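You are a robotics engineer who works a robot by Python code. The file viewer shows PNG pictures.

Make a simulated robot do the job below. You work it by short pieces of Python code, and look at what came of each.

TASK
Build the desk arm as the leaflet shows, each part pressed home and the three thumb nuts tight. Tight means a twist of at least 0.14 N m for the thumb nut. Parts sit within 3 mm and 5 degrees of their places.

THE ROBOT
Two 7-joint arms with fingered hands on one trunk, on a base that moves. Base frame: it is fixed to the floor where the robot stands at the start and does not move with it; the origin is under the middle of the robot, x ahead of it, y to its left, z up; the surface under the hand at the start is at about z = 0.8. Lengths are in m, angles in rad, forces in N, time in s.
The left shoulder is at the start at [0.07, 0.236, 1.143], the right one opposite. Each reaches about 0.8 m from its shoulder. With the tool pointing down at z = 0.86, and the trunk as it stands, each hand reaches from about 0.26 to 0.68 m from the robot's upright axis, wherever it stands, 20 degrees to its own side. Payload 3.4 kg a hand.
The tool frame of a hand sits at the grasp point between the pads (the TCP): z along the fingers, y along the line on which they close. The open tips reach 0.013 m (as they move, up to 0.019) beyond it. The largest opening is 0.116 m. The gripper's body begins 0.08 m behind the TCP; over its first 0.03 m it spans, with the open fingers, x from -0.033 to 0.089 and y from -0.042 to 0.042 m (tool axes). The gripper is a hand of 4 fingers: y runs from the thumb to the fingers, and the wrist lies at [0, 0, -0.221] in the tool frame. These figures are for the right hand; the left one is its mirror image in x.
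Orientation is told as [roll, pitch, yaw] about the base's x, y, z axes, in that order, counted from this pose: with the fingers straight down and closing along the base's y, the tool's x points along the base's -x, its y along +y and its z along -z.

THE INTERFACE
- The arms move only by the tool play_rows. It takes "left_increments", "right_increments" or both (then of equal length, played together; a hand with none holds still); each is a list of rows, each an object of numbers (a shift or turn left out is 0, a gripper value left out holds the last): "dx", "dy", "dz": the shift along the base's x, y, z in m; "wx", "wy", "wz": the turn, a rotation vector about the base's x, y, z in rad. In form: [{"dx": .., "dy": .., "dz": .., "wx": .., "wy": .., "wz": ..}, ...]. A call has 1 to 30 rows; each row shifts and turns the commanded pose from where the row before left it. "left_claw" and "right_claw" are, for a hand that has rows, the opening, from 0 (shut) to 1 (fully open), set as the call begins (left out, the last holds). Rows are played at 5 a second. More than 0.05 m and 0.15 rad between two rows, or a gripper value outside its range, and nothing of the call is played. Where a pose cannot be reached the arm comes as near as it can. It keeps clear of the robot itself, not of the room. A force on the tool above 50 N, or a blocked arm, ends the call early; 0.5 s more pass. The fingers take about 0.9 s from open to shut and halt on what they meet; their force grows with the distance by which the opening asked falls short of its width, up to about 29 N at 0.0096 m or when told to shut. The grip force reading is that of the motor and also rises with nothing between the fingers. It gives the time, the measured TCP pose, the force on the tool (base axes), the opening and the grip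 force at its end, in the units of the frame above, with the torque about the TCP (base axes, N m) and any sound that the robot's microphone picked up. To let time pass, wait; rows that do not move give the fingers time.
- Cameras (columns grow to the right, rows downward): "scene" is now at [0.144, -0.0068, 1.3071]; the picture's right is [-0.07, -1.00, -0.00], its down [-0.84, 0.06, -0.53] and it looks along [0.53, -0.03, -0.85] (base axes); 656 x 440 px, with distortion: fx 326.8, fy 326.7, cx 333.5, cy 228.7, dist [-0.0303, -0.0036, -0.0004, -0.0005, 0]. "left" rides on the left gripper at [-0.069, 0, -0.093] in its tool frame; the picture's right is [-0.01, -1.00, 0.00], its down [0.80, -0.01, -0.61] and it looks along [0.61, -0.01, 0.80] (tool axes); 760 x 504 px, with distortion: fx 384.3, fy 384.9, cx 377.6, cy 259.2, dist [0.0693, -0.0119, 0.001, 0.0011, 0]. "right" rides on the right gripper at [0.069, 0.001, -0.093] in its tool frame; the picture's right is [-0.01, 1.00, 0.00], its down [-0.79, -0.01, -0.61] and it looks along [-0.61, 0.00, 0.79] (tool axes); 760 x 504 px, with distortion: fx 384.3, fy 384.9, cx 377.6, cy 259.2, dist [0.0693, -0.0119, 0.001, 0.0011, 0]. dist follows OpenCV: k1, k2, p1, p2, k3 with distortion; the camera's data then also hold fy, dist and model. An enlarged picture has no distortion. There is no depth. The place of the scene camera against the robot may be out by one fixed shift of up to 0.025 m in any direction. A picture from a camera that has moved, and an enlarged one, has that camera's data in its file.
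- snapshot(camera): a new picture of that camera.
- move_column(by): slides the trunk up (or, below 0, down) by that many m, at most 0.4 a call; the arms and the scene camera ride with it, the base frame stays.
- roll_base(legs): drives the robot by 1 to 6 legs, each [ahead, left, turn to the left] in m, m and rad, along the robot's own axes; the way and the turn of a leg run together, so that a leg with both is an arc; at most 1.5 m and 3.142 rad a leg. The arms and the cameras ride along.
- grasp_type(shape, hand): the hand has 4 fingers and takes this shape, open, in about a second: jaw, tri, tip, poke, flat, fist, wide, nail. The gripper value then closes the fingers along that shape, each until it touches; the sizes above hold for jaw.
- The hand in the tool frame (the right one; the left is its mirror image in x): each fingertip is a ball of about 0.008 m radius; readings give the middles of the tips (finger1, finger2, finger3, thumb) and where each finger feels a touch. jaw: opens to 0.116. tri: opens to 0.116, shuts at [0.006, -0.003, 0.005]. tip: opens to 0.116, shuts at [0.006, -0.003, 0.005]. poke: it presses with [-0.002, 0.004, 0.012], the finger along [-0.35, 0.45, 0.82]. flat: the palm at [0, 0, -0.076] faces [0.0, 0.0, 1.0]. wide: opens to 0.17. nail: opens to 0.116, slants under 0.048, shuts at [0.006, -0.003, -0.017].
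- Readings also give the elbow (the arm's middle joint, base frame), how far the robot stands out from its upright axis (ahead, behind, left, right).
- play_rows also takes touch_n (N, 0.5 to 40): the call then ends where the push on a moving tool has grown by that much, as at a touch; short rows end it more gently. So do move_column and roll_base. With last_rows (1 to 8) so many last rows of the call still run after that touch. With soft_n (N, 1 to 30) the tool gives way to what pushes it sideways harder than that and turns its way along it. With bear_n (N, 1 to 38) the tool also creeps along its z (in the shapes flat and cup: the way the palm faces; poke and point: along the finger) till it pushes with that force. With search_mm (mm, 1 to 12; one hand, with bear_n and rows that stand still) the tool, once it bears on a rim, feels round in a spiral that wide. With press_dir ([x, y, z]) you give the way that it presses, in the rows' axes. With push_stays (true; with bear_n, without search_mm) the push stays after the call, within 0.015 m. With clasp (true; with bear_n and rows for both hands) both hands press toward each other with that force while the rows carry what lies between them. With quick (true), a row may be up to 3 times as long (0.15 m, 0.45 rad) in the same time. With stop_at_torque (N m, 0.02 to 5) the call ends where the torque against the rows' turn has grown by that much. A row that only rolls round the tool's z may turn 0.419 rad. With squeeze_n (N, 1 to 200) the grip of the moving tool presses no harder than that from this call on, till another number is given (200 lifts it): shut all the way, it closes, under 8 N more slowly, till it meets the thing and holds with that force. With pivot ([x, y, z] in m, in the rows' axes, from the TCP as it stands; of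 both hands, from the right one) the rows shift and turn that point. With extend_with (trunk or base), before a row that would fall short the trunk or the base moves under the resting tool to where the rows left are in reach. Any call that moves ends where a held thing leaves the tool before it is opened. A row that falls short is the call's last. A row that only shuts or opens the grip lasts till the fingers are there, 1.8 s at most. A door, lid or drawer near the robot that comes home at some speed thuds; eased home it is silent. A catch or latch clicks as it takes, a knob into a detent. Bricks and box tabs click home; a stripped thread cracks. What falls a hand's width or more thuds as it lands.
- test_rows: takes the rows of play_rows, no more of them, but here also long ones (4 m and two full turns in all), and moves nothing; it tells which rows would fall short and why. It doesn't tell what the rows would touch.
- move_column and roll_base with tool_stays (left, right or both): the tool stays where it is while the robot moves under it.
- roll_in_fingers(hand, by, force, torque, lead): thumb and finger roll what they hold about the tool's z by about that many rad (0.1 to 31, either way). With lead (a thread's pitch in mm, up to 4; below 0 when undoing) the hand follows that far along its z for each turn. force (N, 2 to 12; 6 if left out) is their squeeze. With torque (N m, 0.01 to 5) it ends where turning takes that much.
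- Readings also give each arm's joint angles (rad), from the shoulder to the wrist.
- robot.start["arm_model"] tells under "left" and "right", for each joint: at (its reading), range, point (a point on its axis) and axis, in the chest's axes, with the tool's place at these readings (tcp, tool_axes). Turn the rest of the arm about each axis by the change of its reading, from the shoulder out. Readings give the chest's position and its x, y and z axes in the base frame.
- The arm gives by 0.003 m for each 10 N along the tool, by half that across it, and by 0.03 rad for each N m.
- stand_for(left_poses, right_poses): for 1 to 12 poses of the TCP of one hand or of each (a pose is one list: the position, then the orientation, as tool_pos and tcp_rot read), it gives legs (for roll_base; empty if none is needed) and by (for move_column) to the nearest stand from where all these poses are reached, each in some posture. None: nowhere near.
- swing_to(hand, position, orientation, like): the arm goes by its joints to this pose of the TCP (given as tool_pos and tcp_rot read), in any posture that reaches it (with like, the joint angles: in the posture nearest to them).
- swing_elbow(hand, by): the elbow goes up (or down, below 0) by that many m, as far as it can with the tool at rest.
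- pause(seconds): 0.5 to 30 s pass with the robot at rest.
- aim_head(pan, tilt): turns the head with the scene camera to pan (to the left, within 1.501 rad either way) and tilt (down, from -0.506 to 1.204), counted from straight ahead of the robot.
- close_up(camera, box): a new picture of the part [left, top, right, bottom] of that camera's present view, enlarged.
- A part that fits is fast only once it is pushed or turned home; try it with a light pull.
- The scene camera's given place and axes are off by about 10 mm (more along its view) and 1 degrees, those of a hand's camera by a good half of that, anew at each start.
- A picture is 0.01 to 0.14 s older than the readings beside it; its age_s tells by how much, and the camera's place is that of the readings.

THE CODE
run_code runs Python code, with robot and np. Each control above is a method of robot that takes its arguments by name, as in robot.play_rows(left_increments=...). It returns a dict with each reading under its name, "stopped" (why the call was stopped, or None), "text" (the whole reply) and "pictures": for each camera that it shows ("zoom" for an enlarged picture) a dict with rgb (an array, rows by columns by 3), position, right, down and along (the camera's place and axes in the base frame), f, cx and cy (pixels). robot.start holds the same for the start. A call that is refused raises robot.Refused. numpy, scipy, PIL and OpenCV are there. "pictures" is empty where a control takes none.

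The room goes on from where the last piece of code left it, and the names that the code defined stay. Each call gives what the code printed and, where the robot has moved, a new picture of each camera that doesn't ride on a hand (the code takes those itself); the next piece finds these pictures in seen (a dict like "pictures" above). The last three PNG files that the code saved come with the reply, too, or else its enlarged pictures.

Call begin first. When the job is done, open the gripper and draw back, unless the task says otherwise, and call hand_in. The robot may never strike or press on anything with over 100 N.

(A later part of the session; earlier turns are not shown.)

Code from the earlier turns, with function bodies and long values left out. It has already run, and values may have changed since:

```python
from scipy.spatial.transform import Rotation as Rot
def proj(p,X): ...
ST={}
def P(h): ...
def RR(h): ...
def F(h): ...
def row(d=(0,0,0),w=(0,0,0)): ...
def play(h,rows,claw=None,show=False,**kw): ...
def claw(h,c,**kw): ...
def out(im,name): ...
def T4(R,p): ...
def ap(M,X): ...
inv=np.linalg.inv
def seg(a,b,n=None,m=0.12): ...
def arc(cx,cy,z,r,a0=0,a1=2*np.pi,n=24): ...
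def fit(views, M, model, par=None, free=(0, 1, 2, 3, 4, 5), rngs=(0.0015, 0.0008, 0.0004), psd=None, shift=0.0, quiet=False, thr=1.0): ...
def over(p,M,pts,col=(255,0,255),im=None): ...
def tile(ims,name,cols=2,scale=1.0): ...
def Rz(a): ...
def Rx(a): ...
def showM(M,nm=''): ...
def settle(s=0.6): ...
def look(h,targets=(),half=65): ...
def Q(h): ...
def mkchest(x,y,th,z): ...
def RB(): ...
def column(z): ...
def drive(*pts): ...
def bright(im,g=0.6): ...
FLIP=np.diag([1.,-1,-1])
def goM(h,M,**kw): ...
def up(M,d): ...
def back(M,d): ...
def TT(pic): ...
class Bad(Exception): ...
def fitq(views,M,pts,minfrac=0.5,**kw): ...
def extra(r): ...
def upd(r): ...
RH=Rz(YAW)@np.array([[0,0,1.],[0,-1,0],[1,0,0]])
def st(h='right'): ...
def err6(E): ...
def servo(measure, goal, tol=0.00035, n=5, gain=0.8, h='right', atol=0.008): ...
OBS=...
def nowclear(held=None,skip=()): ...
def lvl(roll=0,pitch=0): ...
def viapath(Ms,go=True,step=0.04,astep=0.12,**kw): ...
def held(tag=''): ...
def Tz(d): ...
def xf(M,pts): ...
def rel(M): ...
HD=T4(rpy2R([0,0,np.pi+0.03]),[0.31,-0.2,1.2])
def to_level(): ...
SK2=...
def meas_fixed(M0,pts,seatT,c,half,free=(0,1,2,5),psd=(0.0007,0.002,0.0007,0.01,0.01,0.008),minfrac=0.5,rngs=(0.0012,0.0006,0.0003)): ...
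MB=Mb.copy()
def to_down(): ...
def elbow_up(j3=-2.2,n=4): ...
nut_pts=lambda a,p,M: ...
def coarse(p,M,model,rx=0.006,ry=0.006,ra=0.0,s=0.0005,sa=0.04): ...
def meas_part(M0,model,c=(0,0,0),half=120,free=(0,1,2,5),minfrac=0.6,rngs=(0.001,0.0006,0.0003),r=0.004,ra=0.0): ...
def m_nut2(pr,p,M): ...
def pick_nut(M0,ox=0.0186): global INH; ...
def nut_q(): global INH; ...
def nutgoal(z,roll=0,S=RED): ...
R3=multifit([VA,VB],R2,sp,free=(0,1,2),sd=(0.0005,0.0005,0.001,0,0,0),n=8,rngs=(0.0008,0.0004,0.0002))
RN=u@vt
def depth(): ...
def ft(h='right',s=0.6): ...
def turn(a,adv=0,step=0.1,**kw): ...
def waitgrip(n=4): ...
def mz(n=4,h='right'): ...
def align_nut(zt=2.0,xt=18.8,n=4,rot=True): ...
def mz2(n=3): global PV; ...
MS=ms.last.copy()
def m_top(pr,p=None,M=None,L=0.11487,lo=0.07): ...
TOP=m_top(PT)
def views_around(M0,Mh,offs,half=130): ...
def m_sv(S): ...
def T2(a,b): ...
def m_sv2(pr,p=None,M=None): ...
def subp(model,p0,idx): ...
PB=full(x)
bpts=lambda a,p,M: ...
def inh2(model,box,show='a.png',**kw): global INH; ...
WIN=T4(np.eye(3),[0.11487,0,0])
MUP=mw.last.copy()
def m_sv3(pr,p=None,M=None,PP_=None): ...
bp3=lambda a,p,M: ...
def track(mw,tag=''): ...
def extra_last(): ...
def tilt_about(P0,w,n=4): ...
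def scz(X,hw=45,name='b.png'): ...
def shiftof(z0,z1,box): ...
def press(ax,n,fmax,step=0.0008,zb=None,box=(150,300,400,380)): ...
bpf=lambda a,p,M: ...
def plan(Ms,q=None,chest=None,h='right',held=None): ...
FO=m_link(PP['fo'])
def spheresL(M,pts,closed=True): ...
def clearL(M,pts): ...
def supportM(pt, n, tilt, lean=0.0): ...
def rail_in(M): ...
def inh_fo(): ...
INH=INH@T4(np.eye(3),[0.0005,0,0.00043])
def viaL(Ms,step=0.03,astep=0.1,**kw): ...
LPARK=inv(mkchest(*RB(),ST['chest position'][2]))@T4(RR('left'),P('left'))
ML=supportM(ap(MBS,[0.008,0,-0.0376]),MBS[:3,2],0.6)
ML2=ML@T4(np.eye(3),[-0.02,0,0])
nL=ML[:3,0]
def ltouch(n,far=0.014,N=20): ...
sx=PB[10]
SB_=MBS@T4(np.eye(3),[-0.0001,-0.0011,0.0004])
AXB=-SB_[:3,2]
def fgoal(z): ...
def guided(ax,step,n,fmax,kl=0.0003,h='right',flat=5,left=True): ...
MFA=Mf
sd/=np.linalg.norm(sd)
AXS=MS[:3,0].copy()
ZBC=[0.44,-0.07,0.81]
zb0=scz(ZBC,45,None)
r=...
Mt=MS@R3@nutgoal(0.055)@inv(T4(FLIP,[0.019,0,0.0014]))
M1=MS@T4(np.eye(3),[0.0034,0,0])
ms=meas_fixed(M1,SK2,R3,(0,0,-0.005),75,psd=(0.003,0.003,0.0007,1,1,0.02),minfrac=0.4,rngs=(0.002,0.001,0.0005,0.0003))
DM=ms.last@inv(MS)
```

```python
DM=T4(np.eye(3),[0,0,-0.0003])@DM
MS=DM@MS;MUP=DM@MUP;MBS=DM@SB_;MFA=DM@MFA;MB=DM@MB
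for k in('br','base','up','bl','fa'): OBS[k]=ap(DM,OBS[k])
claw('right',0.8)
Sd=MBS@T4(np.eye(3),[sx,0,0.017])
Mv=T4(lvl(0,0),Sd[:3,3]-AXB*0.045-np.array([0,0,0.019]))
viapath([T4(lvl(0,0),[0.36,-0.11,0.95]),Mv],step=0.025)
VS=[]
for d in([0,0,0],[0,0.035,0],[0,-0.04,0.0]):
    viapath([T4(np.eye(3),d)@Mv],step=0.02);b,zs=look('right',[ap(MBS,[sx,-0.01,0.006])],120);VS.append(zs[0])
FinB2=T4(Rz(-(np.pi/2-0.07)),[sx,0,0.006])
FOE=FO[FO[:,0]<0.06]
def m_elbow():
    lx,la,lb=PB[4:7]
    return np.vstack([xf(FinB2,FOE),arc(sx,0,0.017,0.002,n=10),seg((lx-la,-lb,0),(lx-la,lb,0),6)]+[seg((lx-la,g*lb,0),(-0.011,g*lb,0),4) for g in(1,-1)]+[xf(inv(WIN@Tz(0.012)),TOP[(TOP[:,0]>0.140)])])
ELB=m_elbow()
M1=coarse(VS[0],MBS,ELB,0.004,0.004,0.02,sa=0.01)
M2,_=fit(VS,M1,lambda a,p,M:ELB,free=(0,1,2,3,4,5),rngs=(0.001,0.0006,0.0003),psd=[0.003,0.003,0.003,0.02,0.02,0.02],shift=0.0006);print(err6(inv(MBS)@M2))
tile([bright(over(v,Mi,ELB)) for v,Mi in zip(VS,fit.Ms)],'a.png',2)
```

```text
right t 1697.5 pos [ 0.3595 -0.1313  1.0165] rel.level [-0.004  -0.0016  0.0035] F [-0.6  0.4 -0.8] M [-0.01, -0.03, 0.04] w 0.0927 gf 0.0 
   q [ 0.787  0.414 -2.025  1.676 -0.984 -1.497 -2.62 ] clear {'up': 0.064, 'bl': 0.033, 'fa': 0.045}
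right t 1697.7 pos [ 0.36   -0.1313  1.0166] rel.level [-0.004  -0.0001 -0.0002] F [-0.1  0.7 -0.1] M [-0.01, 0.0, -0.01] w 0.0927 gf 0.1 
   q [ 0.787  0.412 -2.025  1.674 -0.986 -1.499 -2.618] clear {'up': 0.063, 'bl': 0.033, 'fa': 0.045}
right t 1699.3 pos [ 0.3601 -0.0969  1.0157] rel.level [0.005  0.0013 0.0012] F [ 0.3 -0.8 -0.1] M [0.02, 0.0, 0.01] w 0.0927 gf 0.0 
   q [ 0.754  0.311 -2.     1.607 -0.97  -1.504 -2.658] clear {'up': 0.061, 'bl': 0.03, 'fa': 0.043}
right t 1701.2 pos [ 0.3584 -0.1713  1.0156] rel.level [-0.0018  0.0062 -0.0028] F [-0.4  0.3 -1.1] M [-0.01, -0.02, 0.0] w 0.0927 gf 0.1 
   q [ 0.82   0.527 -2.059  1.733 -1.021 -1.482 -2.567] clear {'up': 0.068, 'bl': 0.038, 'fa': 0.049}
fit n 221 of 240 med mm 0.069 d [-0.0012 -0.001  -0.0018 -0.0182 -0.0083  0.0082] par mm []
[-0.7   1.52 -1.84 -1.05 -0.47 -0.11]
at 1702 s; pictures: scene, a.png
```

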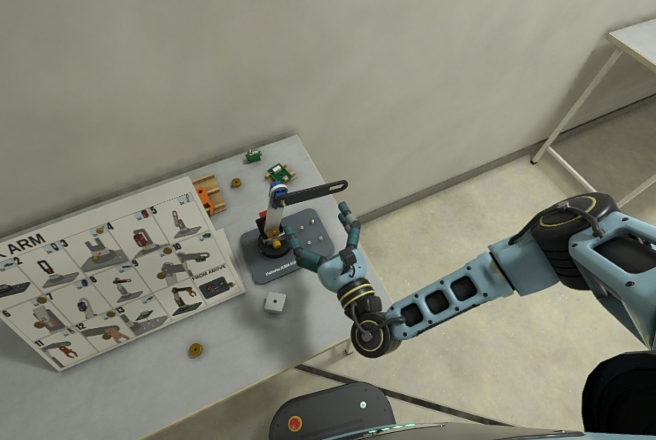

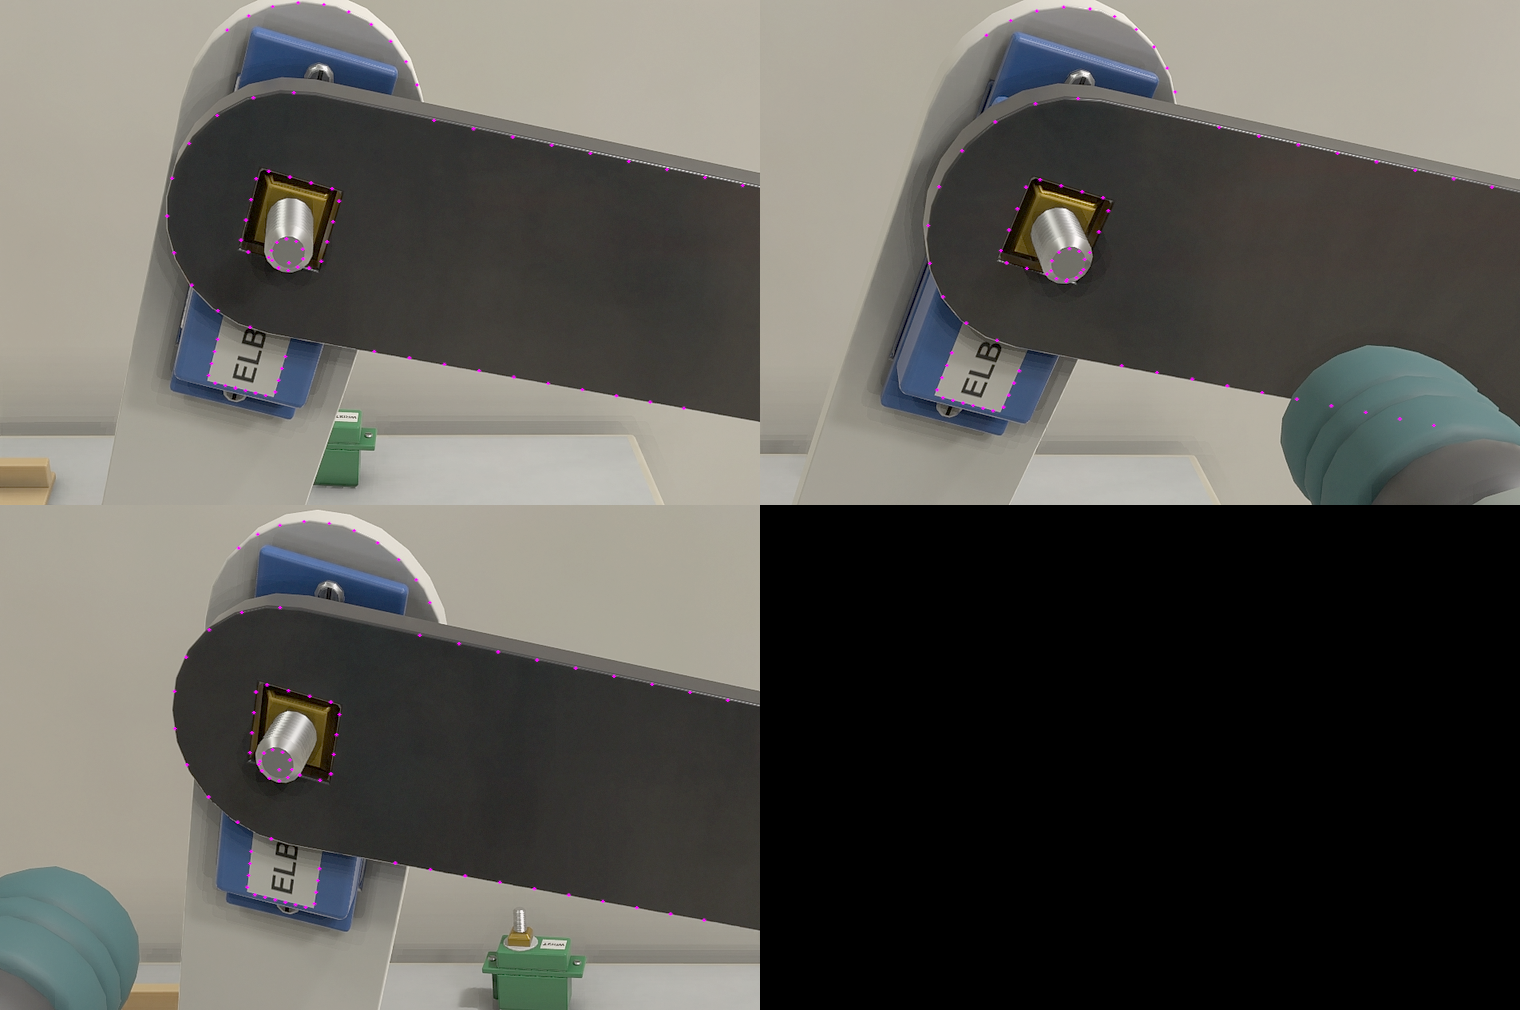

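```python
MBS=T4(MBS[:3,:3]@Rx(-0.008),M2[:3,3]);AXB=-MBS[:3,2]
claw('right',0.36)
viapath([T4(lvl(),[0.32,-0.25,1.06]),T4(lvl(),[0.33,-0.40,1.09])],step=0.035)
to_down();elbow_up(-1.8,2)
drive((-0.09,0.20,0.07));st()
N2=T4(Rz(0.07),[0.275,0.14,0.813]);Gn=T4(FLIP,[-0.0186,0,0.0055])
Mh=up(N2@Gn,0.04);plan([up(Mh,0.3),up(Mh,0.1),Mh,up(Mh,-0.04)])
viapath([up(Mh,0.3)],step=0.035);column(1.35);viapath([Mh],step=0.03)
mn=meas_part(N2,nut_pts,half=100,ra=0.26,r=0.012);b,M=mn();showM(M);mn.show()
```

```text
right t 1706.0 pos [ 0.3316 -0.3993  1.0909] rel.level [-0.0018 -0.0013 -0.0012] F [0.7 1.2 0.5] M [0.04, -0.01, 0.02] w 0.0413 gf 0.0 
   q [ 1.063  1.372 -2.152  2.051 -1.377 -1.107 -2.182] clear {}
right t 1707.4 pos [ 0.3728 -0.486   1.0996] rel.level [-0.2228 -0.0057 -0.0012] F [-0.1  0.3 -0.5] M [0.02, -0.01, -0.04] w 0.0413 gf 0.1 
   q [ 1.091  1.374 -2.051  1.929 -1.159 -1.086 -2.178] clear {}
    [ 1.213  1.478 -1.943  2.07  -1.33  -0.517 -1.845]
    [ 1.33   1.581 -1.812  2.204 -1.457  0.077 -1.553]
    [ 1.417  1.672 -1.644  2.335 -1.646  0.681 -1.182]
    [ 1.464  1.763 -1.45   2.442 -1.803  1.253 -0.846]
right t 1717.1 pos [ 0.2514 -0.3869  1.2392] rpy [0.009 0.002 2.948] F [ 0.   0.6 -0.4] M [-0.02, 0.03, 0.02] w 0.0413 gf 0.0 
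   q [ 1.573  1.339 -1.292  2.201 -1.412  1.799 -0.641] clear {}
   q [ 2.189  1.33  -1.95   2.199 -1.335  1.672 -0.667] elbow [-0.0001, -0.5611, 1.4209] clear [0.707 0.622 0.511]
base [-0.0917  0.2017  0.062 ] None 
right t 1721.2 pos [ 0.3023 -0.0637  1.2385] rpy [ 0.007  0.001 -3.127] F [ 0.2  0.4 -0.4] M [0.02, 0.02, 0.01] w 0.0413 gf 0.1 
   [0.256 0.139 1.158] q [ 1.94  0.63 -1.92  2.21 -1.4   1.3  -0.07] elbow [ 0.23 -0.16  1.46] mg 0.30 {}
   [0.256 0.139 0.958] q [ 1.4   0.52 -2.06  1.96 -1.96  1.11 -0.01] elbow [ 0.25 -0.13  1.32] mg 0.50 {}
   [0.256 0.139 0.858] q [ 1.18  0.41 -2.12  1.66 -2.09  0.96 -0.05] elbow [ 0.24 -0.1   1.27] mg 0.45 {'leaf': 0.072, 'table': 0.044}
   [0.256 0.139 0.818] q [ 1.09  0.35 -2.14  1.5  -2.1   0.88 -0.09] elbow [ 0.23 -0.09  1.24] mg 0.43 {'leaf': 0.052, 'table': 0.004}
right t 1723.4 pos [0.2526 0.1379 1.1585] rpy [-0.002 -0.003 -3.072] F [-1.   0.6 -0.5] M [-0.01, 0.0, 0.03] w 0.0413 gf 0.0 
   q [ 1.967  0.627 -1.932  2.229 -1.382  1.285 -0.059] clear {}
column [-0.0875, 0.2006, 1.3528] None 
right t 1727.5 pos [0.2571 0.139  0.8567] rpy [ 0.001  0.003 -3.07 ] F [-0.4 -0.2 -0.7] M [-0.02, 0.01, 0.01] w 0.0413 gf 0.1 
   q [ 1.368  0.374 -2.25   1.777 -2.     0.904  0.049] clear {'leaf': 0.074, 'table': 0.045}
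   good 33 of 33
 [0.2805 0.1458 0.8125] euler [0.     0.     0.1476]
at 1728 s; pictures: scene, a.png
```

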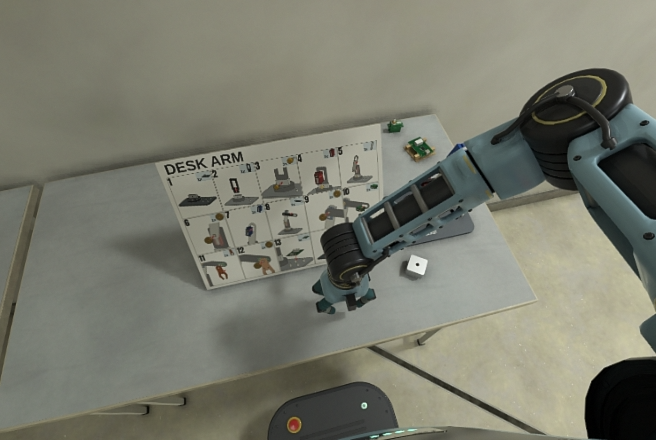

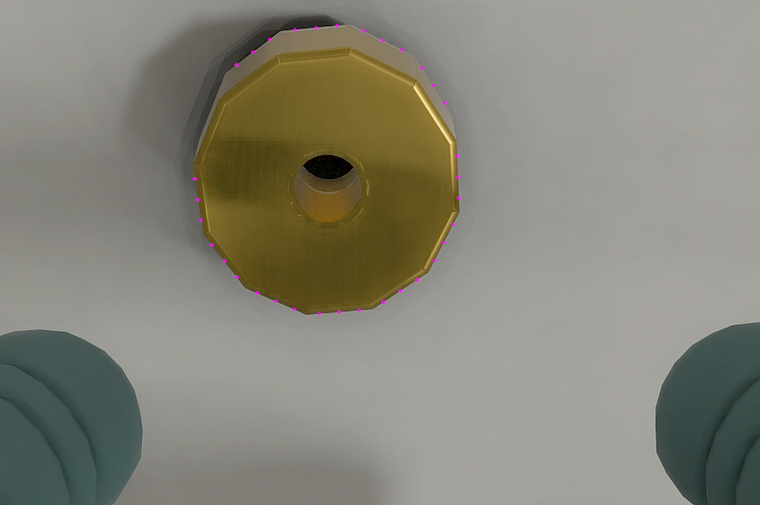

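```python
mn=pick_nut(mn.M,0.0182)
claw('right',0.0,squeeze_n=3);waitgrip();nut_q()
HOLD=True
play('right',[row((0,0,0.002))]*2);nut_q()
for i in range(2):
    play('right',[row((0,0.01,0.008))]*3+[row((0,-0.01,-0.008))]*3);held();p=nut_q()
out(bright(over(p,INH,m_nut2(0,p,INH))),'a.png')
```

```text
good 33 of 33
   good 36 of 36
   err mm/deg [-1.44 -0.7  12.01  0.25  0.01 -0.13] F [ 0.5  0.  -0.1]
   good 33 of 33
   err mm/deg [ 0.29 -0.26 -0.36 -0.34  0.01 -0.02] F [ 0.2  0.1 -1. ]
   good 36 of 36
   err mm/deg [ 0.2  -0.02  0.27  0.15 -0.1  -0.08] F [-0.5 -0.2 -0.8]
   q [ 1.22   0.339 -2.203  1.602 -2.04   0.876 -0.103] clear {'leaf': 0.048, 'table': 0.006}
  > stopped in row 9 (right hand): the force on the tool changed by as much as was asked; the commanded pose now lies on the row's line, as far along as the tool got
right t 1736.4 pos [0.2627 0.1445 0.8138] rpy [-0.002  0.001 -2.993] F [0.7 0.1 0.8] M [-0.04, 0.0, 0.0] w 0.0415 gf 0.1 STOP stopped in row 9 (right hand): the force on the tool changed by as much as was asked; the commanded pose now lies on the row's line, as far along as the tool got
   good 33 of 33
nut in tool [0.0184 0.001  0.0009] euler [-0.0029 -0.0007 -0.0022]
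   good 36 of 36
nut in tool [ 0.018  -0.0002  0.0015] euler [-0.0032 -0.0013 -0.0026]
right t 1738.5 pos [0.2627 0.1441 0.8151] rpy [-0.004  0.001 -2.993] F [ 0.5  0.4 -0.3] M [0.02, -0.01, 0.02] w 0.0415 gf 0.1 
  t 1740.9 nut [17.73  1.27  1.51 -0.   -0.09  0.23] f1 [19.  20.6  4.4] th [ 19.1 -19.1   3.9] gf 3.2 [[0.0178, 0.0152, 0.0033], None, None, [0.0181, -0.0122, 0.0043]]
  t 1741.8 nut [17.9   0.89  1.51 -0.19  0.37 -0.06] f1 [19.3 20.4  5.1] th [ 18.9 -19.6   5.5] gf 2.5 [[0.0181, 0.0144, 0.0047], None, None, [0.0178, -0.0132, 0.005]]
  t 1743.4 nut [17.9   0.89  1.51 -0.03  0.36  0.  ] f1 [19.3 20.4  5.1] th [ 18.9 -19.6   5.5] gf 3.0 [[0.0178, 0.0138, 0.0044], None, None, [0.018, -0.0126, 0.0052]]
  t 1745.1 nut [17.89  0.88  1.51 -0.15  0.41 -0.08] f1 [19.3 20.4  5.1] th [ 18.9 -19.6   5.5] gf 2.9 [[0.0176, 0.0137, 0.0051], None, None, [0.0186, -0.014, 0.0045]]
at 1745 s; pictures: scene, a.png
```

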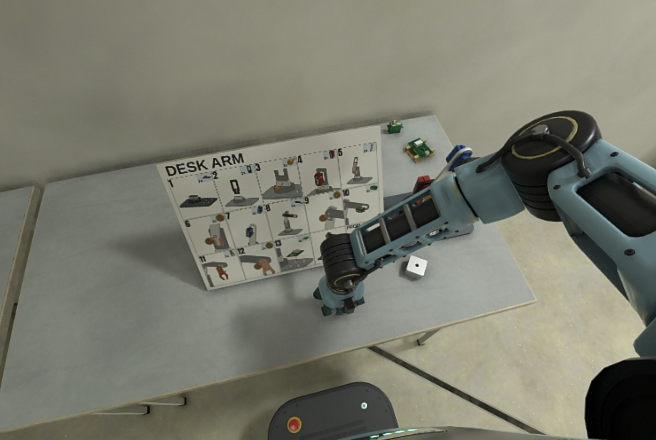

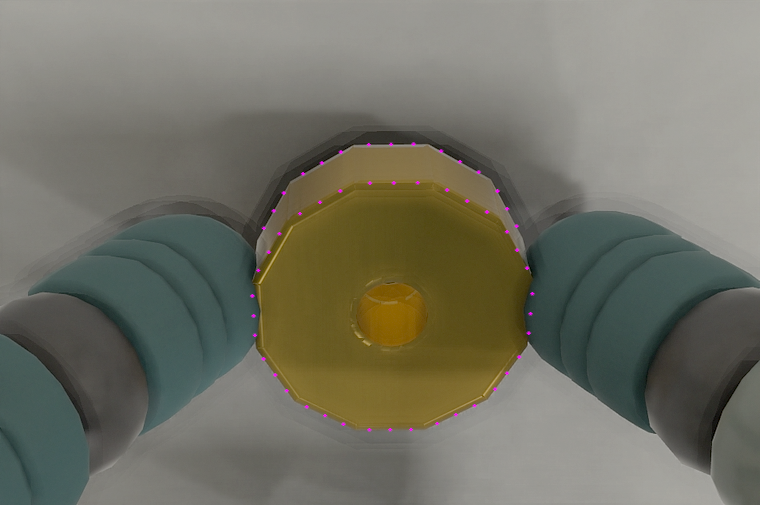

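```python
play('right',[row((0,0,0.012))]*2+[row((-0.002,0,0.03))]*10);held();nut_q()
column(1.38);viapath([rel(HD)],step=0.03,astep=0.1);held();nut_q()
if abs(INH[0,3]-0.0183)>0.0012: raise Bad('creep')
drive((-0.08,-0.05,-0.15));held();nut_q()
if abs(INH[0,3]-0.0183)>0.0015: raise Bad('creep')
to_level();held();nut_q()
Sd=T4(np.array(RN),[0,0,0]);Sd=T4(MBS[:3,:3]@Rz(0.2607),ap(MBS,[sx,0,0.017]))
Mt=Sd@Tz(0.013+0.035)@inv(T4(FLIP,INH[:3,3]));print(Rot.from_matrix(RH.T@Mt[:3,:3]).as_rotvec())
viapath([T4(lvl(),[0.31,-0.33,1.07]),back(Mt,0.02),Mt],step=0.03);held();p=nut_q()
out(bright(over(p,INH,m_nut2(0,p,INH))),'a.png')
```

```text
t 1748.1 nut [18.01  0.82  1.51  0.08  0.31 -0.17] f1 [19.3 20.4  5.1] th [ 18.9 -19.6   5.5] gf 3.3 [[0.0178, 0.0149, 0.0055], None, None, [0.0175, -0.0134, 0.0046]]
column [-0.0881, 0.2005, 1.3805] None 
right t 1751.4 pos [ 0.2991 -0.0675  1.2412] rpy [ 0.002 -0.004 -3.126] F [-0.1  0.3  0.5] M [0.01, 0.0, 0.02] w 0.0143 gf 2.8 
   q [ 1.976  1.36  -1.716  2.197 -1.354  1.728 -0.668] clear {}
  t 1751.4 nut [18.09  0.78  1.51 -0.21  0.49 -0.07] f1 [19.3 20.4  5.1] th [ 18.9 -19.6   5.5] gf 2.8 [[0.0175, 0.014, 0.0049], None, None, [0.0182, -0.0128, 0.0055]]
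base [-0.0736 -0.0479 -0.144 ] None 
  t 1754.2 nut [17.95  0.54  1.51 -2.13  1.69 -0.95] f1 [18.2 19.7  5.1] th [ 18.9 -19.6   5.5] gf 3.1 [[0.018, 0.0134, 0.005], None, None, [0.0185, -0.0138, 0.0054]]
right t 1755.6 pos [ 0.2547 -0.388   1.2411] rpy [-0.001  0.005  2.942] F [-0.2 -0.6  0.5] M [0.02, -0.04, 0.01] w 0.0143 gf 2.3 
   q [ 1.969  1.333 -1.712  2.18  -1.358  1.714 -0.661] clear {}
right t 1757.0 pos [ 0.2635 -0.4437  1.1782] rpy [0.005 0.398 3.001] F [0.3 0.1 0.3] M [0.01, -0.02, -0.02] w 0.0143 gf 3.5 
   q [ 1.826  1.735 -1.799  2.423 -1.843  1.314 -0.853] clear {}
    [ 1.714  1.66  -1.913  2.316 -1.686  0.742 -1.173]
    [ 1.587  1.571 -2.026  2.192 -1.585  0.148 -1.445]
    [ 1.422  1.47  -2.112  2.053 -1.4   -0.464 -1.791]
    [ 1.192  1.353 -2.155  1.93  -1.131 -1.108 -2.18 ]
right t 1764.0 pos [ 0.3761 -0.4849  1.1015] rel.level [-0.2278 -0.0018 -0.0003] F [-0.2  0.2  0.4] M [0.02, 0.0, -0.03] w 0.0142 gf 2.9 
  t 1764.0 nut [17.87  0.53  1.51 -1.14  1.52 -0.71] f1 [18.2 19.7  5.1] th [ 18.9 -19.6   5.5] gf 2.9 [[0.0183, 0.0134, 0.0053], None, None, [0.0179, -0.0131, 0.0044]]
[-0.0171  0.0299  0.0071]
right t 1767.4 pos [ 0.3575 -0.1296  1.0179] rel.level [-0.016   0.0356  0.0094] F [-0.6  0.  -0.5] M [-0.01, 0.02, -0.03] w 0.0142 gf 2.8 
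   q [ 0.744  0.393 -1.997  1.642 -1.031 -1.517 -2.62 ] clear {'up': 0.066, 'bl': 0.036, 'fa': 0.048}
  t 1767.4 nut [17.64  0.54  1.52 -1.33  1.23 -0.94] f1 [18.2 19.7  5.1] th [ 18.9 -19.6   5.5] gf 2.8 [[0.0179, 0.014, 0.0052], None, None, [0.0174, -0.0138, 0.0049]]
at 1767 s; pictures: scene, a.png
```

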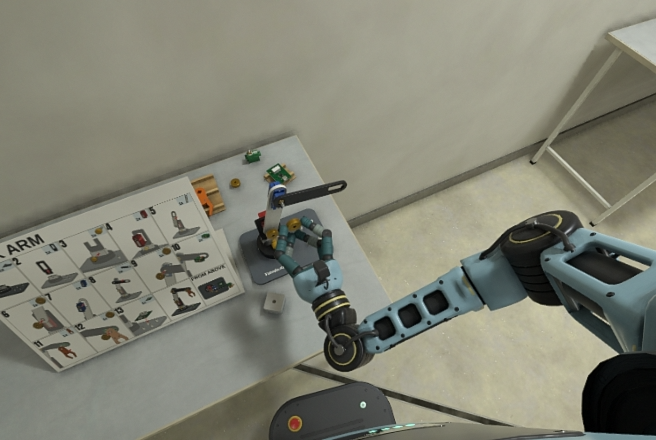

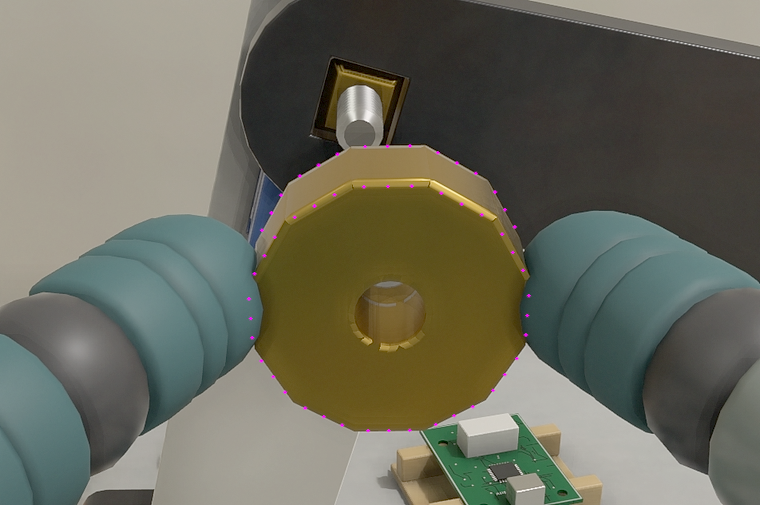

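```python
def support(pt,n,tilt=0.6,lean=0.0):
    global ML,ML2,nL
    ML=supportM(pt,n,tilt,lean);nL=np.array([n[0],n[1],0.]);nL/=np.linalg.norm(nL);ML2=T4(np.eye(3),-nL*0.015)@ML
    viaL([up(back(ML2,0.1),0.08),back(ML2,0.06)],step=0.04,astep=0.14);viaL([ML2],step=0.015)
    play('left',[row(nL*0.002)]*6,touch_n=2)
    for k in range(14):
        play('left',[row(nL*0.0007)]);settle(0.6);f=np.array(ST['left_mean force'])
        if -f@nL>0.8: break
    print('   left at',((P('left')-ML[:3,3])@nL*1000).round(1),'f %.1f'%(-f@nL),k)
    play('left',[row(-nL*0.0003)])
def unsupport(park=True):
    play('left',[row(-nL*0.001)]*3+[row(-nL*0.004)]*3);viaL([back(ML2,0.07),up(back(ML2,0.1),0.08)],step=0.03)
    if park: viaL([mkchest(*RB(),ST['chest position'][2])@LPARK],step=0.04,astep=0.14)
claw('left',0.0,squeeze_n=10)
support(ap(MBS,[0.008,0,-0.0376]),MBS[:3,2]);held();nut_q();INH=T4(FLIP,INH[:3,3])
SinB=inv(MBS)@Sd
def vispts(pts,Mnut_r=0.0155):
    def f(a,p,M):
        T=TT(p) if 'TP' in p else np.eye(4);u=np.atleast_2d(proj(p,ap(f.M0,pts[:,:3])));c=proj(p,ap(T@INH,[0,0,-0.004]))
        return pts[np.linalg.norm(u-c,axis=1)>Mnut_r*p['f']/0.108]
    return f
ev=vispts(ELB);ev.M0=MBS
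me=meas_fixed(MBS,ev,SinB,(0.018,-0.008,0.006),110,psd=(0.0015,0.002,0.0012,1,1,0.005),minfrac=0.4,rngs=(0.0015,0.0008,0.0004,0.0003))
b,seat=me();print(err6(inv(MBS)@me.last));me.show('a.png')
```

```text
left t 1771.3 pos [ 0.5016 -0.0868  1.0907] rpy [-0.596  0.     0.069] F [ 0.3 -0.2  0.6] M [0.02, 0.03, 0.01] w 0.0 gf 10.4 
   qL [ 1.457  0.543 -1.731  1.304 -1.19   0.862 -0.784] {'leaf': 0.036, 'up': 0.044, 'bl': 0.036, 'fa': 0.062}
left t 1772.6 pos [ 0.5016 -0.1144  1.0399] rpy [-0.604  0.003  0.067] F [-0.4  0.2 -0.2] M [0.01, 0.0, 0.0] w 0.0 gf 10.4 
   qL [ 1.349  0.412 -1.73   1.141 -1.194  0.801 -0.846] {'leaf': 0.047, 'up': 0.032, 'bl': 0.013, 'fa': 0.05}
   left at 3.5 f 1.3 8
  t 1784.8 nut [17.59  0.53  1.52 -1.41  1.08 -1.01] f1 [18.2 19.7  5.1] th [ 18.9 -19.6   5.5] gf 3.1 [[0.0184, 0.014, 0.0039], None, None, [0.0176, -0.0135, 0.0052]]
   good 26 of 42
[ 1.06  0.12  5.91 -0.    0.    1.07]
at 1785 s; pictures: scene, a.png
```

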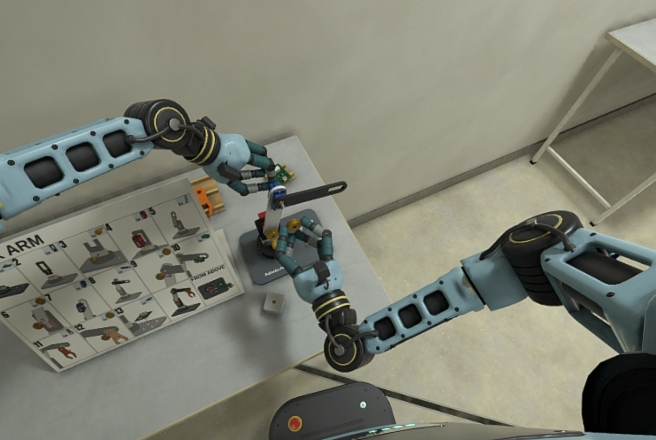

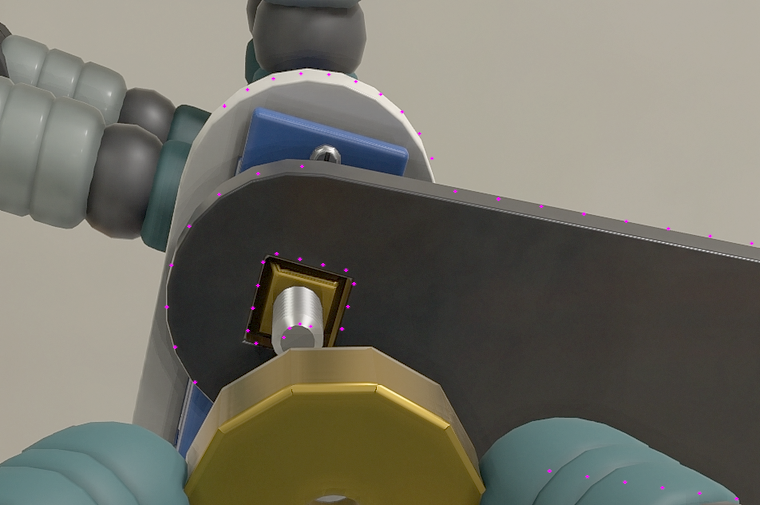

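```python
Mc=T4(RR('right'),P('right'));VS=[]
for d in([0,-0.035,-0.012],[0,0.03,-0.012],[0,0,-0.012]):
    goM('right',T4(np.eye(3),d)@Mc,step=0.015,q=True);b,zs=look('right',[ap(MBS,[0.016,-0.01,0.006])],110);VS.append(zs[0])
held()
M0=MBS@Tz(0.003);ev.M0=M0
M1=coarse(VS[2],M0,ev,0.004,0.004,0.02,sa=0.01,s=0.0003)
M2,_=fit(VS,M1,ev,free=(0,1,2,5),rngs=(0.0008,0.0005,0.0003),psd=[0.003,0.003,0.003,0.02,0.02,0.01],shift=0.0006);print(err6(inv(MBS)@M2))
tile([bright(over(v,Mi,ev(0,v,Mi))) for v,Mi in zip(VS,fit.Ms)],'a.png',2)
```

```text
fit n 170 of 213 med mm 0.063 d [-0.0006 -0.0001 -0.0018  0.0018] par mm []
[-0.73 -0.2   1.18  0.    0.   -0.47]
at 1791 s; pictures: scene, a.png
```

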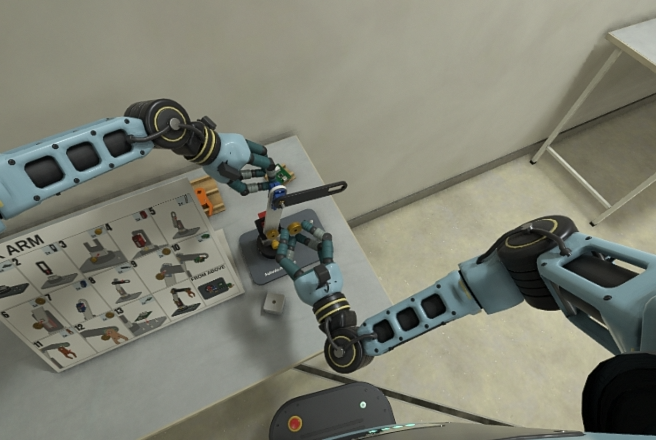

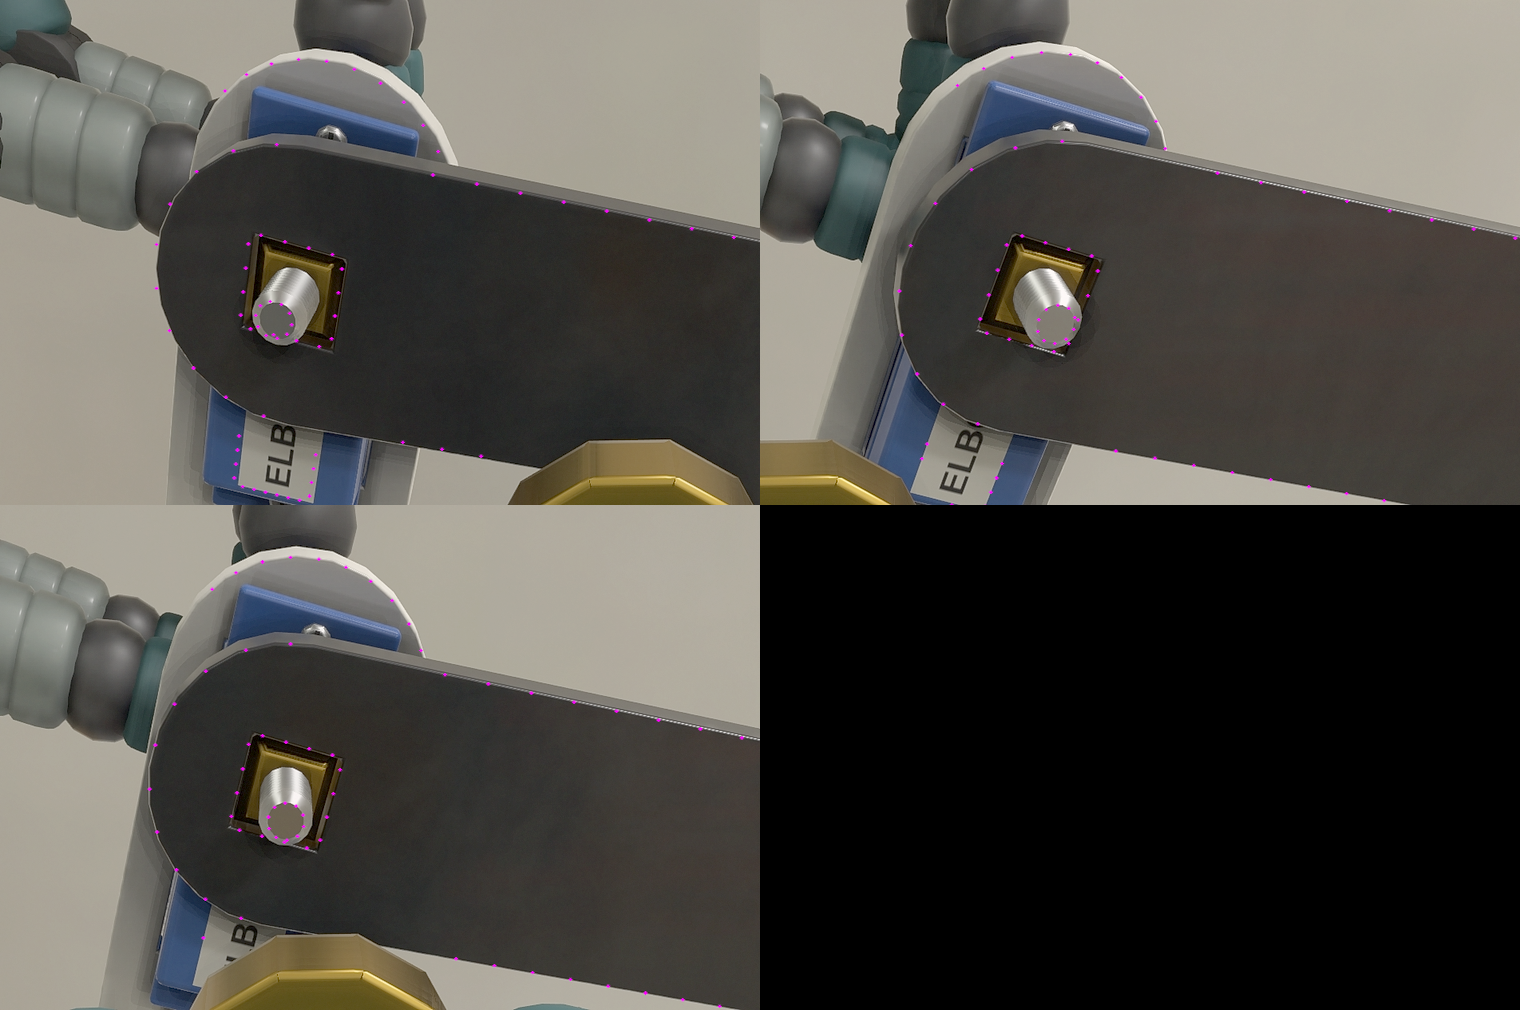

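```python
MBS=M2.copy();ev.M0=MBS;AXB=-MBS[:3,2]
def meas_c(M0,pts,seatT,c,half,r=0.0025,zsd=0.0005,minfrac=0.4):
    def f():
        b,zs=look('right',[ap(f.M,c)],half);M1=coarse(zs[0],f.M,pts,r,r,0,s=0.00025)
        M=fitq(zs,M1,pts,free=(0,1,2,5),psd=[0.002,0.002,zsd,1,1,0.003],rngs=(0.0005,0.0003),quiet=True,minfrac=minfrac);f.z=zs[0];f.last=M;f.b=b;return b,M@seatT
    f.M=M0.copy()
    def show(n='a.png',hm=None):
        im=over(f.z,f.last,pts(0,f.z,f.last) if callable(pts) else pts)
        if hm is not None:
            Mh=TT(f.b)@INH;im=over(f.z,Mh,hm(0,f.z,Mh) if callable(hm) else hm,(0,255,0),im)
        out(bright(im),n)
    f.show=show;return f
nut_q();INH=T4(FLIP,INH[:3,3])
me=meas_c(MBS,ev,SinB,(0.016,-0.012,0.006),130)
b,seat=servo(me,Tz(0.013+0.018),tol=0.0005,n=2)
b,seat=servo(me,Tz(0.013+0.003),tol=0.0003,n=4);print(err6(inv(MBS)@me.last));me.show('a.png',m_nut2)
scz(seat[:3,3],22)
```

```text
t 1791.2 nut [17.86  0.75  1.52  0.16 -2.21 -0.57] f1 [18.2 19.7  5.1] th [ 18.9 -19.6   5.5] gf 3.1 [[0.0179, 0.0152, 0.0052], None, None, [0.0188, -0.0124, 0.0047]]
   good 64 of 65
   err mm/deg [-10.73  -2.43  17.41  -0.1   -0.11   0.37] F [-0.2 -0.5  0.1]
   good 28 of 31
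   err mm/deg [ 1.01 -0.57 -1.68 -0.06 -0.12  0.33] F [-0.1  0.8  0.3]
   good 34 of 36
   err mm/deg [-0.91 -0.4   0.12 -0.1   0.15 -0.41] F [-0.3 -0.9  0.2]
   good 34 of 36
   err mm/deg [-0.9  -0.33 14.95 -0.16  0.15 -0.4 ] F [0.5 0.7 0. ]
   good 23 of 30
   err mm/deg [ 0.19  0.32  2.38 -0.07  0.06  0.51] F [ 0.  -0.7  0.3]
   good 23 of 29
   err mm/deg [-0.42  0.4  -0.21  0.48 -0.11  0.05] F [-0.3  0.  -0.3]
   good 24 of 29
   err mm/deg [-0.2  -0.08 -0.56 -0.09 -0.05  0.06] F [-0.2  0.  -0.3]
   good 24 of 28
   err mm/deg [ 0.52  0.42  0.05 -0.12  0.02  0.01] F [ 0.7  0.2 -0.5]
[ 0.83  0.15  0.18  0.    0.   -0.11]
at 1801 s; pictures: scene, a.png, b.png
```

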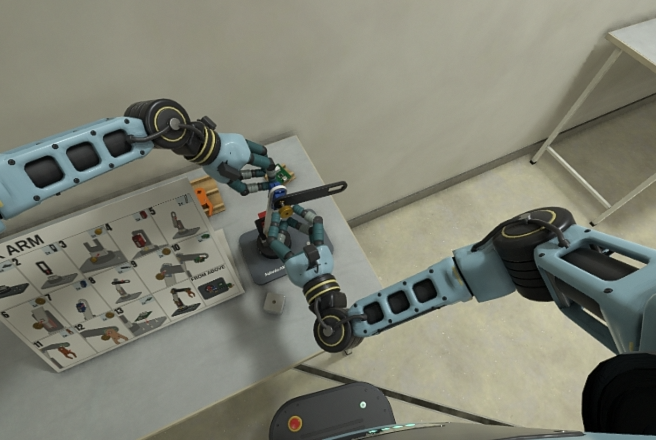

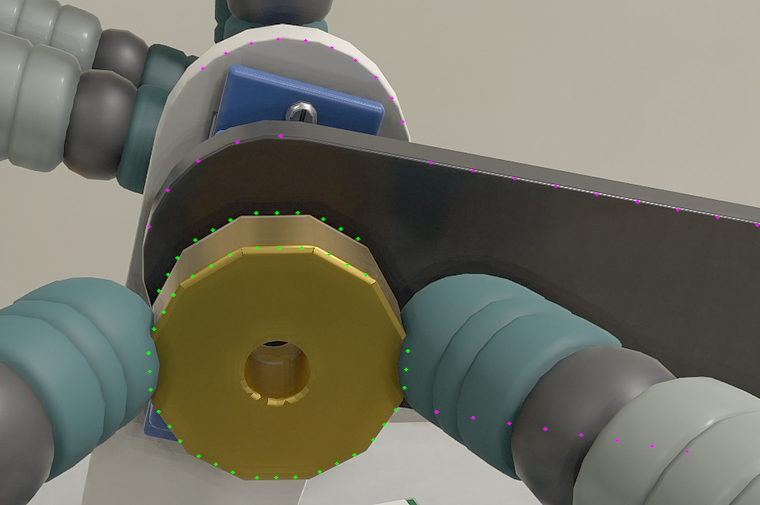

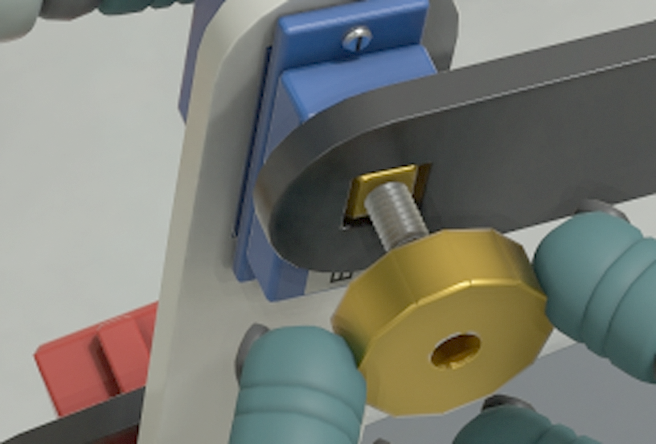

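```python
AX=-seat[:3,2];SEAT6=seat.copy()
play('right',[row(-seat[:3,0]*0.0003-seat[:3,1]*0.0002)])
for k in range(14):
    play('right',[row(AX*0.001)]);r=settle(0.6);f=np.array(ST['right_mean force'])
    print(k,'depth %.1f'%depth(),'f %.1f'%(-f@AX),f,extra(r))
    if k>2: p=nut_q()
    if -f@AX>1.6: break
out(bright(over(p,INH,m_nut2(0,p,INH))),'a.png');scz(seat[:3,3],22)
```

```text
0 depth -2.4 f -0.2 [ 0.16  0.1  -0.17] 
1 depth -1.5 f -0.2 [ 0.17  0.19 -0.31] 
2 depth 0.5 f 0.1 [-0.07 -0.22 -0.15] 
3 depth 0.6 f 0.1 [-0.05 -0.13 -0.38] 
  t 1805.9 nut [17.82  0.75  1.52  0.3  -2.21 -0.54] f1 [18.2 19.7  5.1] th [ 18.9 -19.6   5.5] gf 2.6 [[0.0174, 0.0145, 0.0053], None, None, [0.0187, -0.0132, 0.0052]]
4 depth 2.6 f -0.1 [0.09 0.33 0.23] 
  t 1806.9 nut [17.82  0.76  1.52  0.37 -2.26 -0.55] f1 [18.2 19.7  5.1] th [ 18.9 -19.6   5.5] gf 3.2 [[0.0183, 0.0143, 0.0053], None, None, [0.0182, -0.0137, 0.0053]]
5 depth 2.9 f -0.3 [ 0.33  0.01 -0.11] 
  t 1807.8 nut [17.79  0.8   1.52  0.32 -0.14 -0.37] f1 [18.2 19.7  5.1] th [ 18.9 -19.6   5.5] gf 3.1 [[0.0174, 0.0143, 0.0052], None, None, [0.0178, -0.013, 0.0052]]
6 depth 4.2 f 0.2 [-0.2  -0.3   0.08] 
  t 1808.9 nut [17.78  0.82  1.52  0.26 -0.35 -0.45] f1 [18.2 19.7  5.1] th [ 18.9 -19.6   5.5] gf 3.0 [[0.0181, 0.0137, 0.0045], None, None, [0.0178, -0.0136, 0.0051]]
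7 depth 4.7 f 0.6 [-0.6  -1.02  1.39] 
  t 1809.9 nut [18.3   0.88  1.52  0.11 -0.11 -0.39] f1 [18.2 19.7  5.1] th [ 18.9 -19.6   5.5] gf 3.4 [[0.0184, 0.0139, 0.0047], None, None, [0.0176, -0.0137, 0.0057]]
8 depth 4.9 f 1.3 [-1.31 -0.32  2.06] 
  t 1810.9 nut [18.49  0.86  1.52  0.06 -0.32 -0.41] f1 [18.2 19.7  5.1] th [ 18.9 -19.6   5.5] gf 3.3 [[0.0197, 0.0142, 0.0054], None, None, [0.0184, -0.0131, 0.0058]]
9 depth 5.4 f 2.3 [-2.32 -0.32  1.1 ] 
  t 1811.8 nut [18.05  0.82  1.52  0.05 -0.52 -0.46] f1 [18.2 19.7  5.1] th [ 18.9 -19.6   5.5] gf 2.8 [[0.0185, 0.0139, 0.0053], None, None, [0.0174, -0.0124, 0.0048]]
at 1812 s; pictures: scene, a.png, b.png
```

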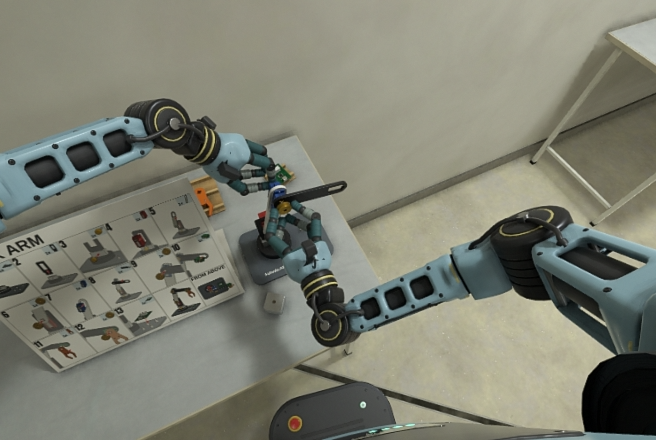

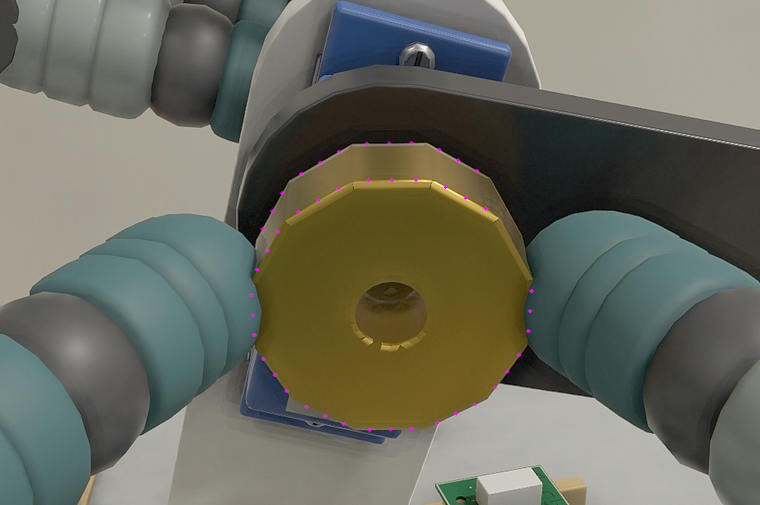

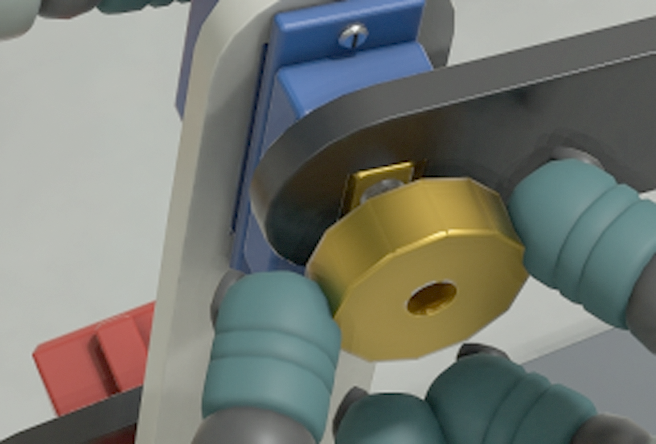

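```python
PV=np.array([0.018,0.0006,0.006])
play('right',[row((0,0,0.0003))]);ft()
for k in range(6):
    r=turn(np.radians(50),stop_at_torque=0.12);f,m=ft();p=nut_q()
    if r['stopped'] or np.abs(f).max()>4.5: break
    if f[2]>-1.5: play('right',[row(AX*0.0004)])
nowclear()
for k in range(7):
    play('right',[row(-AX*0.0008)]);f,m=ft()
    if f[2]>1.2: break
print(ST['left_mean force']);scz(seat[:3,3],22)
```

```text
roll 1 depth 7.3 f_tool [ 0.5  0.1 -2.3] Mz -0.012 gf 3.2 J7 -2.587 
   roll 51 depth 8.1 f_tool [ 0.2 -0.2 -0.2] Mz -0.006 gf 3.1 J7 -1.798 
  t 1815.8 nut [17.06  0.63  1.51  1.57 -1.3   5.51] f1 [18.2 19.7  5.1] th [ 17.6 -17.7   4.8] gf 3.1 [[0.019, 0.0134, 0.0051], None, None, [0.019, -0.0123, 0.0052]]
   roll 101 depth 7.2 f_tool [ 0.4 -1.  -0.9] Mz -0.013 gf 3.3 J7 -1.011 
  t 1818.9 nut [17.22  0.17  1.5   1.58 -1.28  6.86] f1 [18.3 19.   4.1] th [ 17.6 -17.7   4.8] gf 3.3 [[0.0179, 0.0132, 0.0043], None, None, [0.0184, -0.0116, 0.0046]]
   roll 151 depth 8.6 f_tool [ 0.9  0.4 -1.2] Mz -0.029 gf 2.2 J7 -0.199 
  t 1822.3 nut [17.35  0.78  1.52  1.3  -0.42  4.97] f1 [18.3 19.   4.1] th [ 17.6 -17.7   4.8] gf 2.2 [[0.0182, 0.0125, 0.0047], None, None, [0.0189, -0.0121, 0.0049]]
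   roll 201 depth 7.9 f_tool [-1.1  0.  -0.4] Mz -0.033 gf 3.2 J7 0.677 
  t 1825.6 nut [16.9   0.63  1.51  0.83 -0.85  4.47] f1 [18.3 19.   4.1] th [ 17.6 -17.7   4.8] gf 3.2 [[0.0174, 0.0128, 0.0042], None, None, [0.0196, -0.0118, 0.0053]]
   roll 251 depth 9.1 f_tool [-0.5  0.1 -0.6] Mz -0.002 gf 3.4 J7 1.574 
  t 1829.0 nut [16.93  0.8   1.52  1.15 -1.88  3.32] f1 [18.3 19.   4.1] th [ 17.6 -17.7   4.8] gf 3.4 [[0.0176, 0.0134, 0.0047], None, None, [0.0192, -0.0127, 0.0056]]
   roll 301 depth 9.6 f_tool [ 0.2  0.7 -1.4] Mz -0.033 gf 2.6 J7 2.487 
  t 1832.6 nut [16.59  0.7   1.5   1.72 -2.72  1.98] f1 [18.3 19.   4.1] th [ 17.6 -17.7   4.8] gf 2.6 [[0.018, 0.0137, 0.0044], None, None, [0.0193, -0.0125, 0.0046]]
   q [ 0.319  0.438 -1.344  1.595 -1.368 -1.04   2.487] clear {'br': 0.068, 'up': 0.023, 'bl': -0.005, 'fa': 0.005}
   roll 301 depth 9.2 f_tool [-0.  -0.3 -0.6] Mz -0.035 gf 3.2 J7 2.485 
   roll 301 depth 8.5 f_tool [ 0.2 -0.   0.7] Mz -0.022 gf 3.1 J7 2.485 
   roll 301 depth 6.1 f_tool [-0.6 -1.   1.7] Mz -0.054 gf 3.6 J7 2.482 
[0.04, 0.29, -0.08]
at 1837 s; pictures: scene, b.png
```

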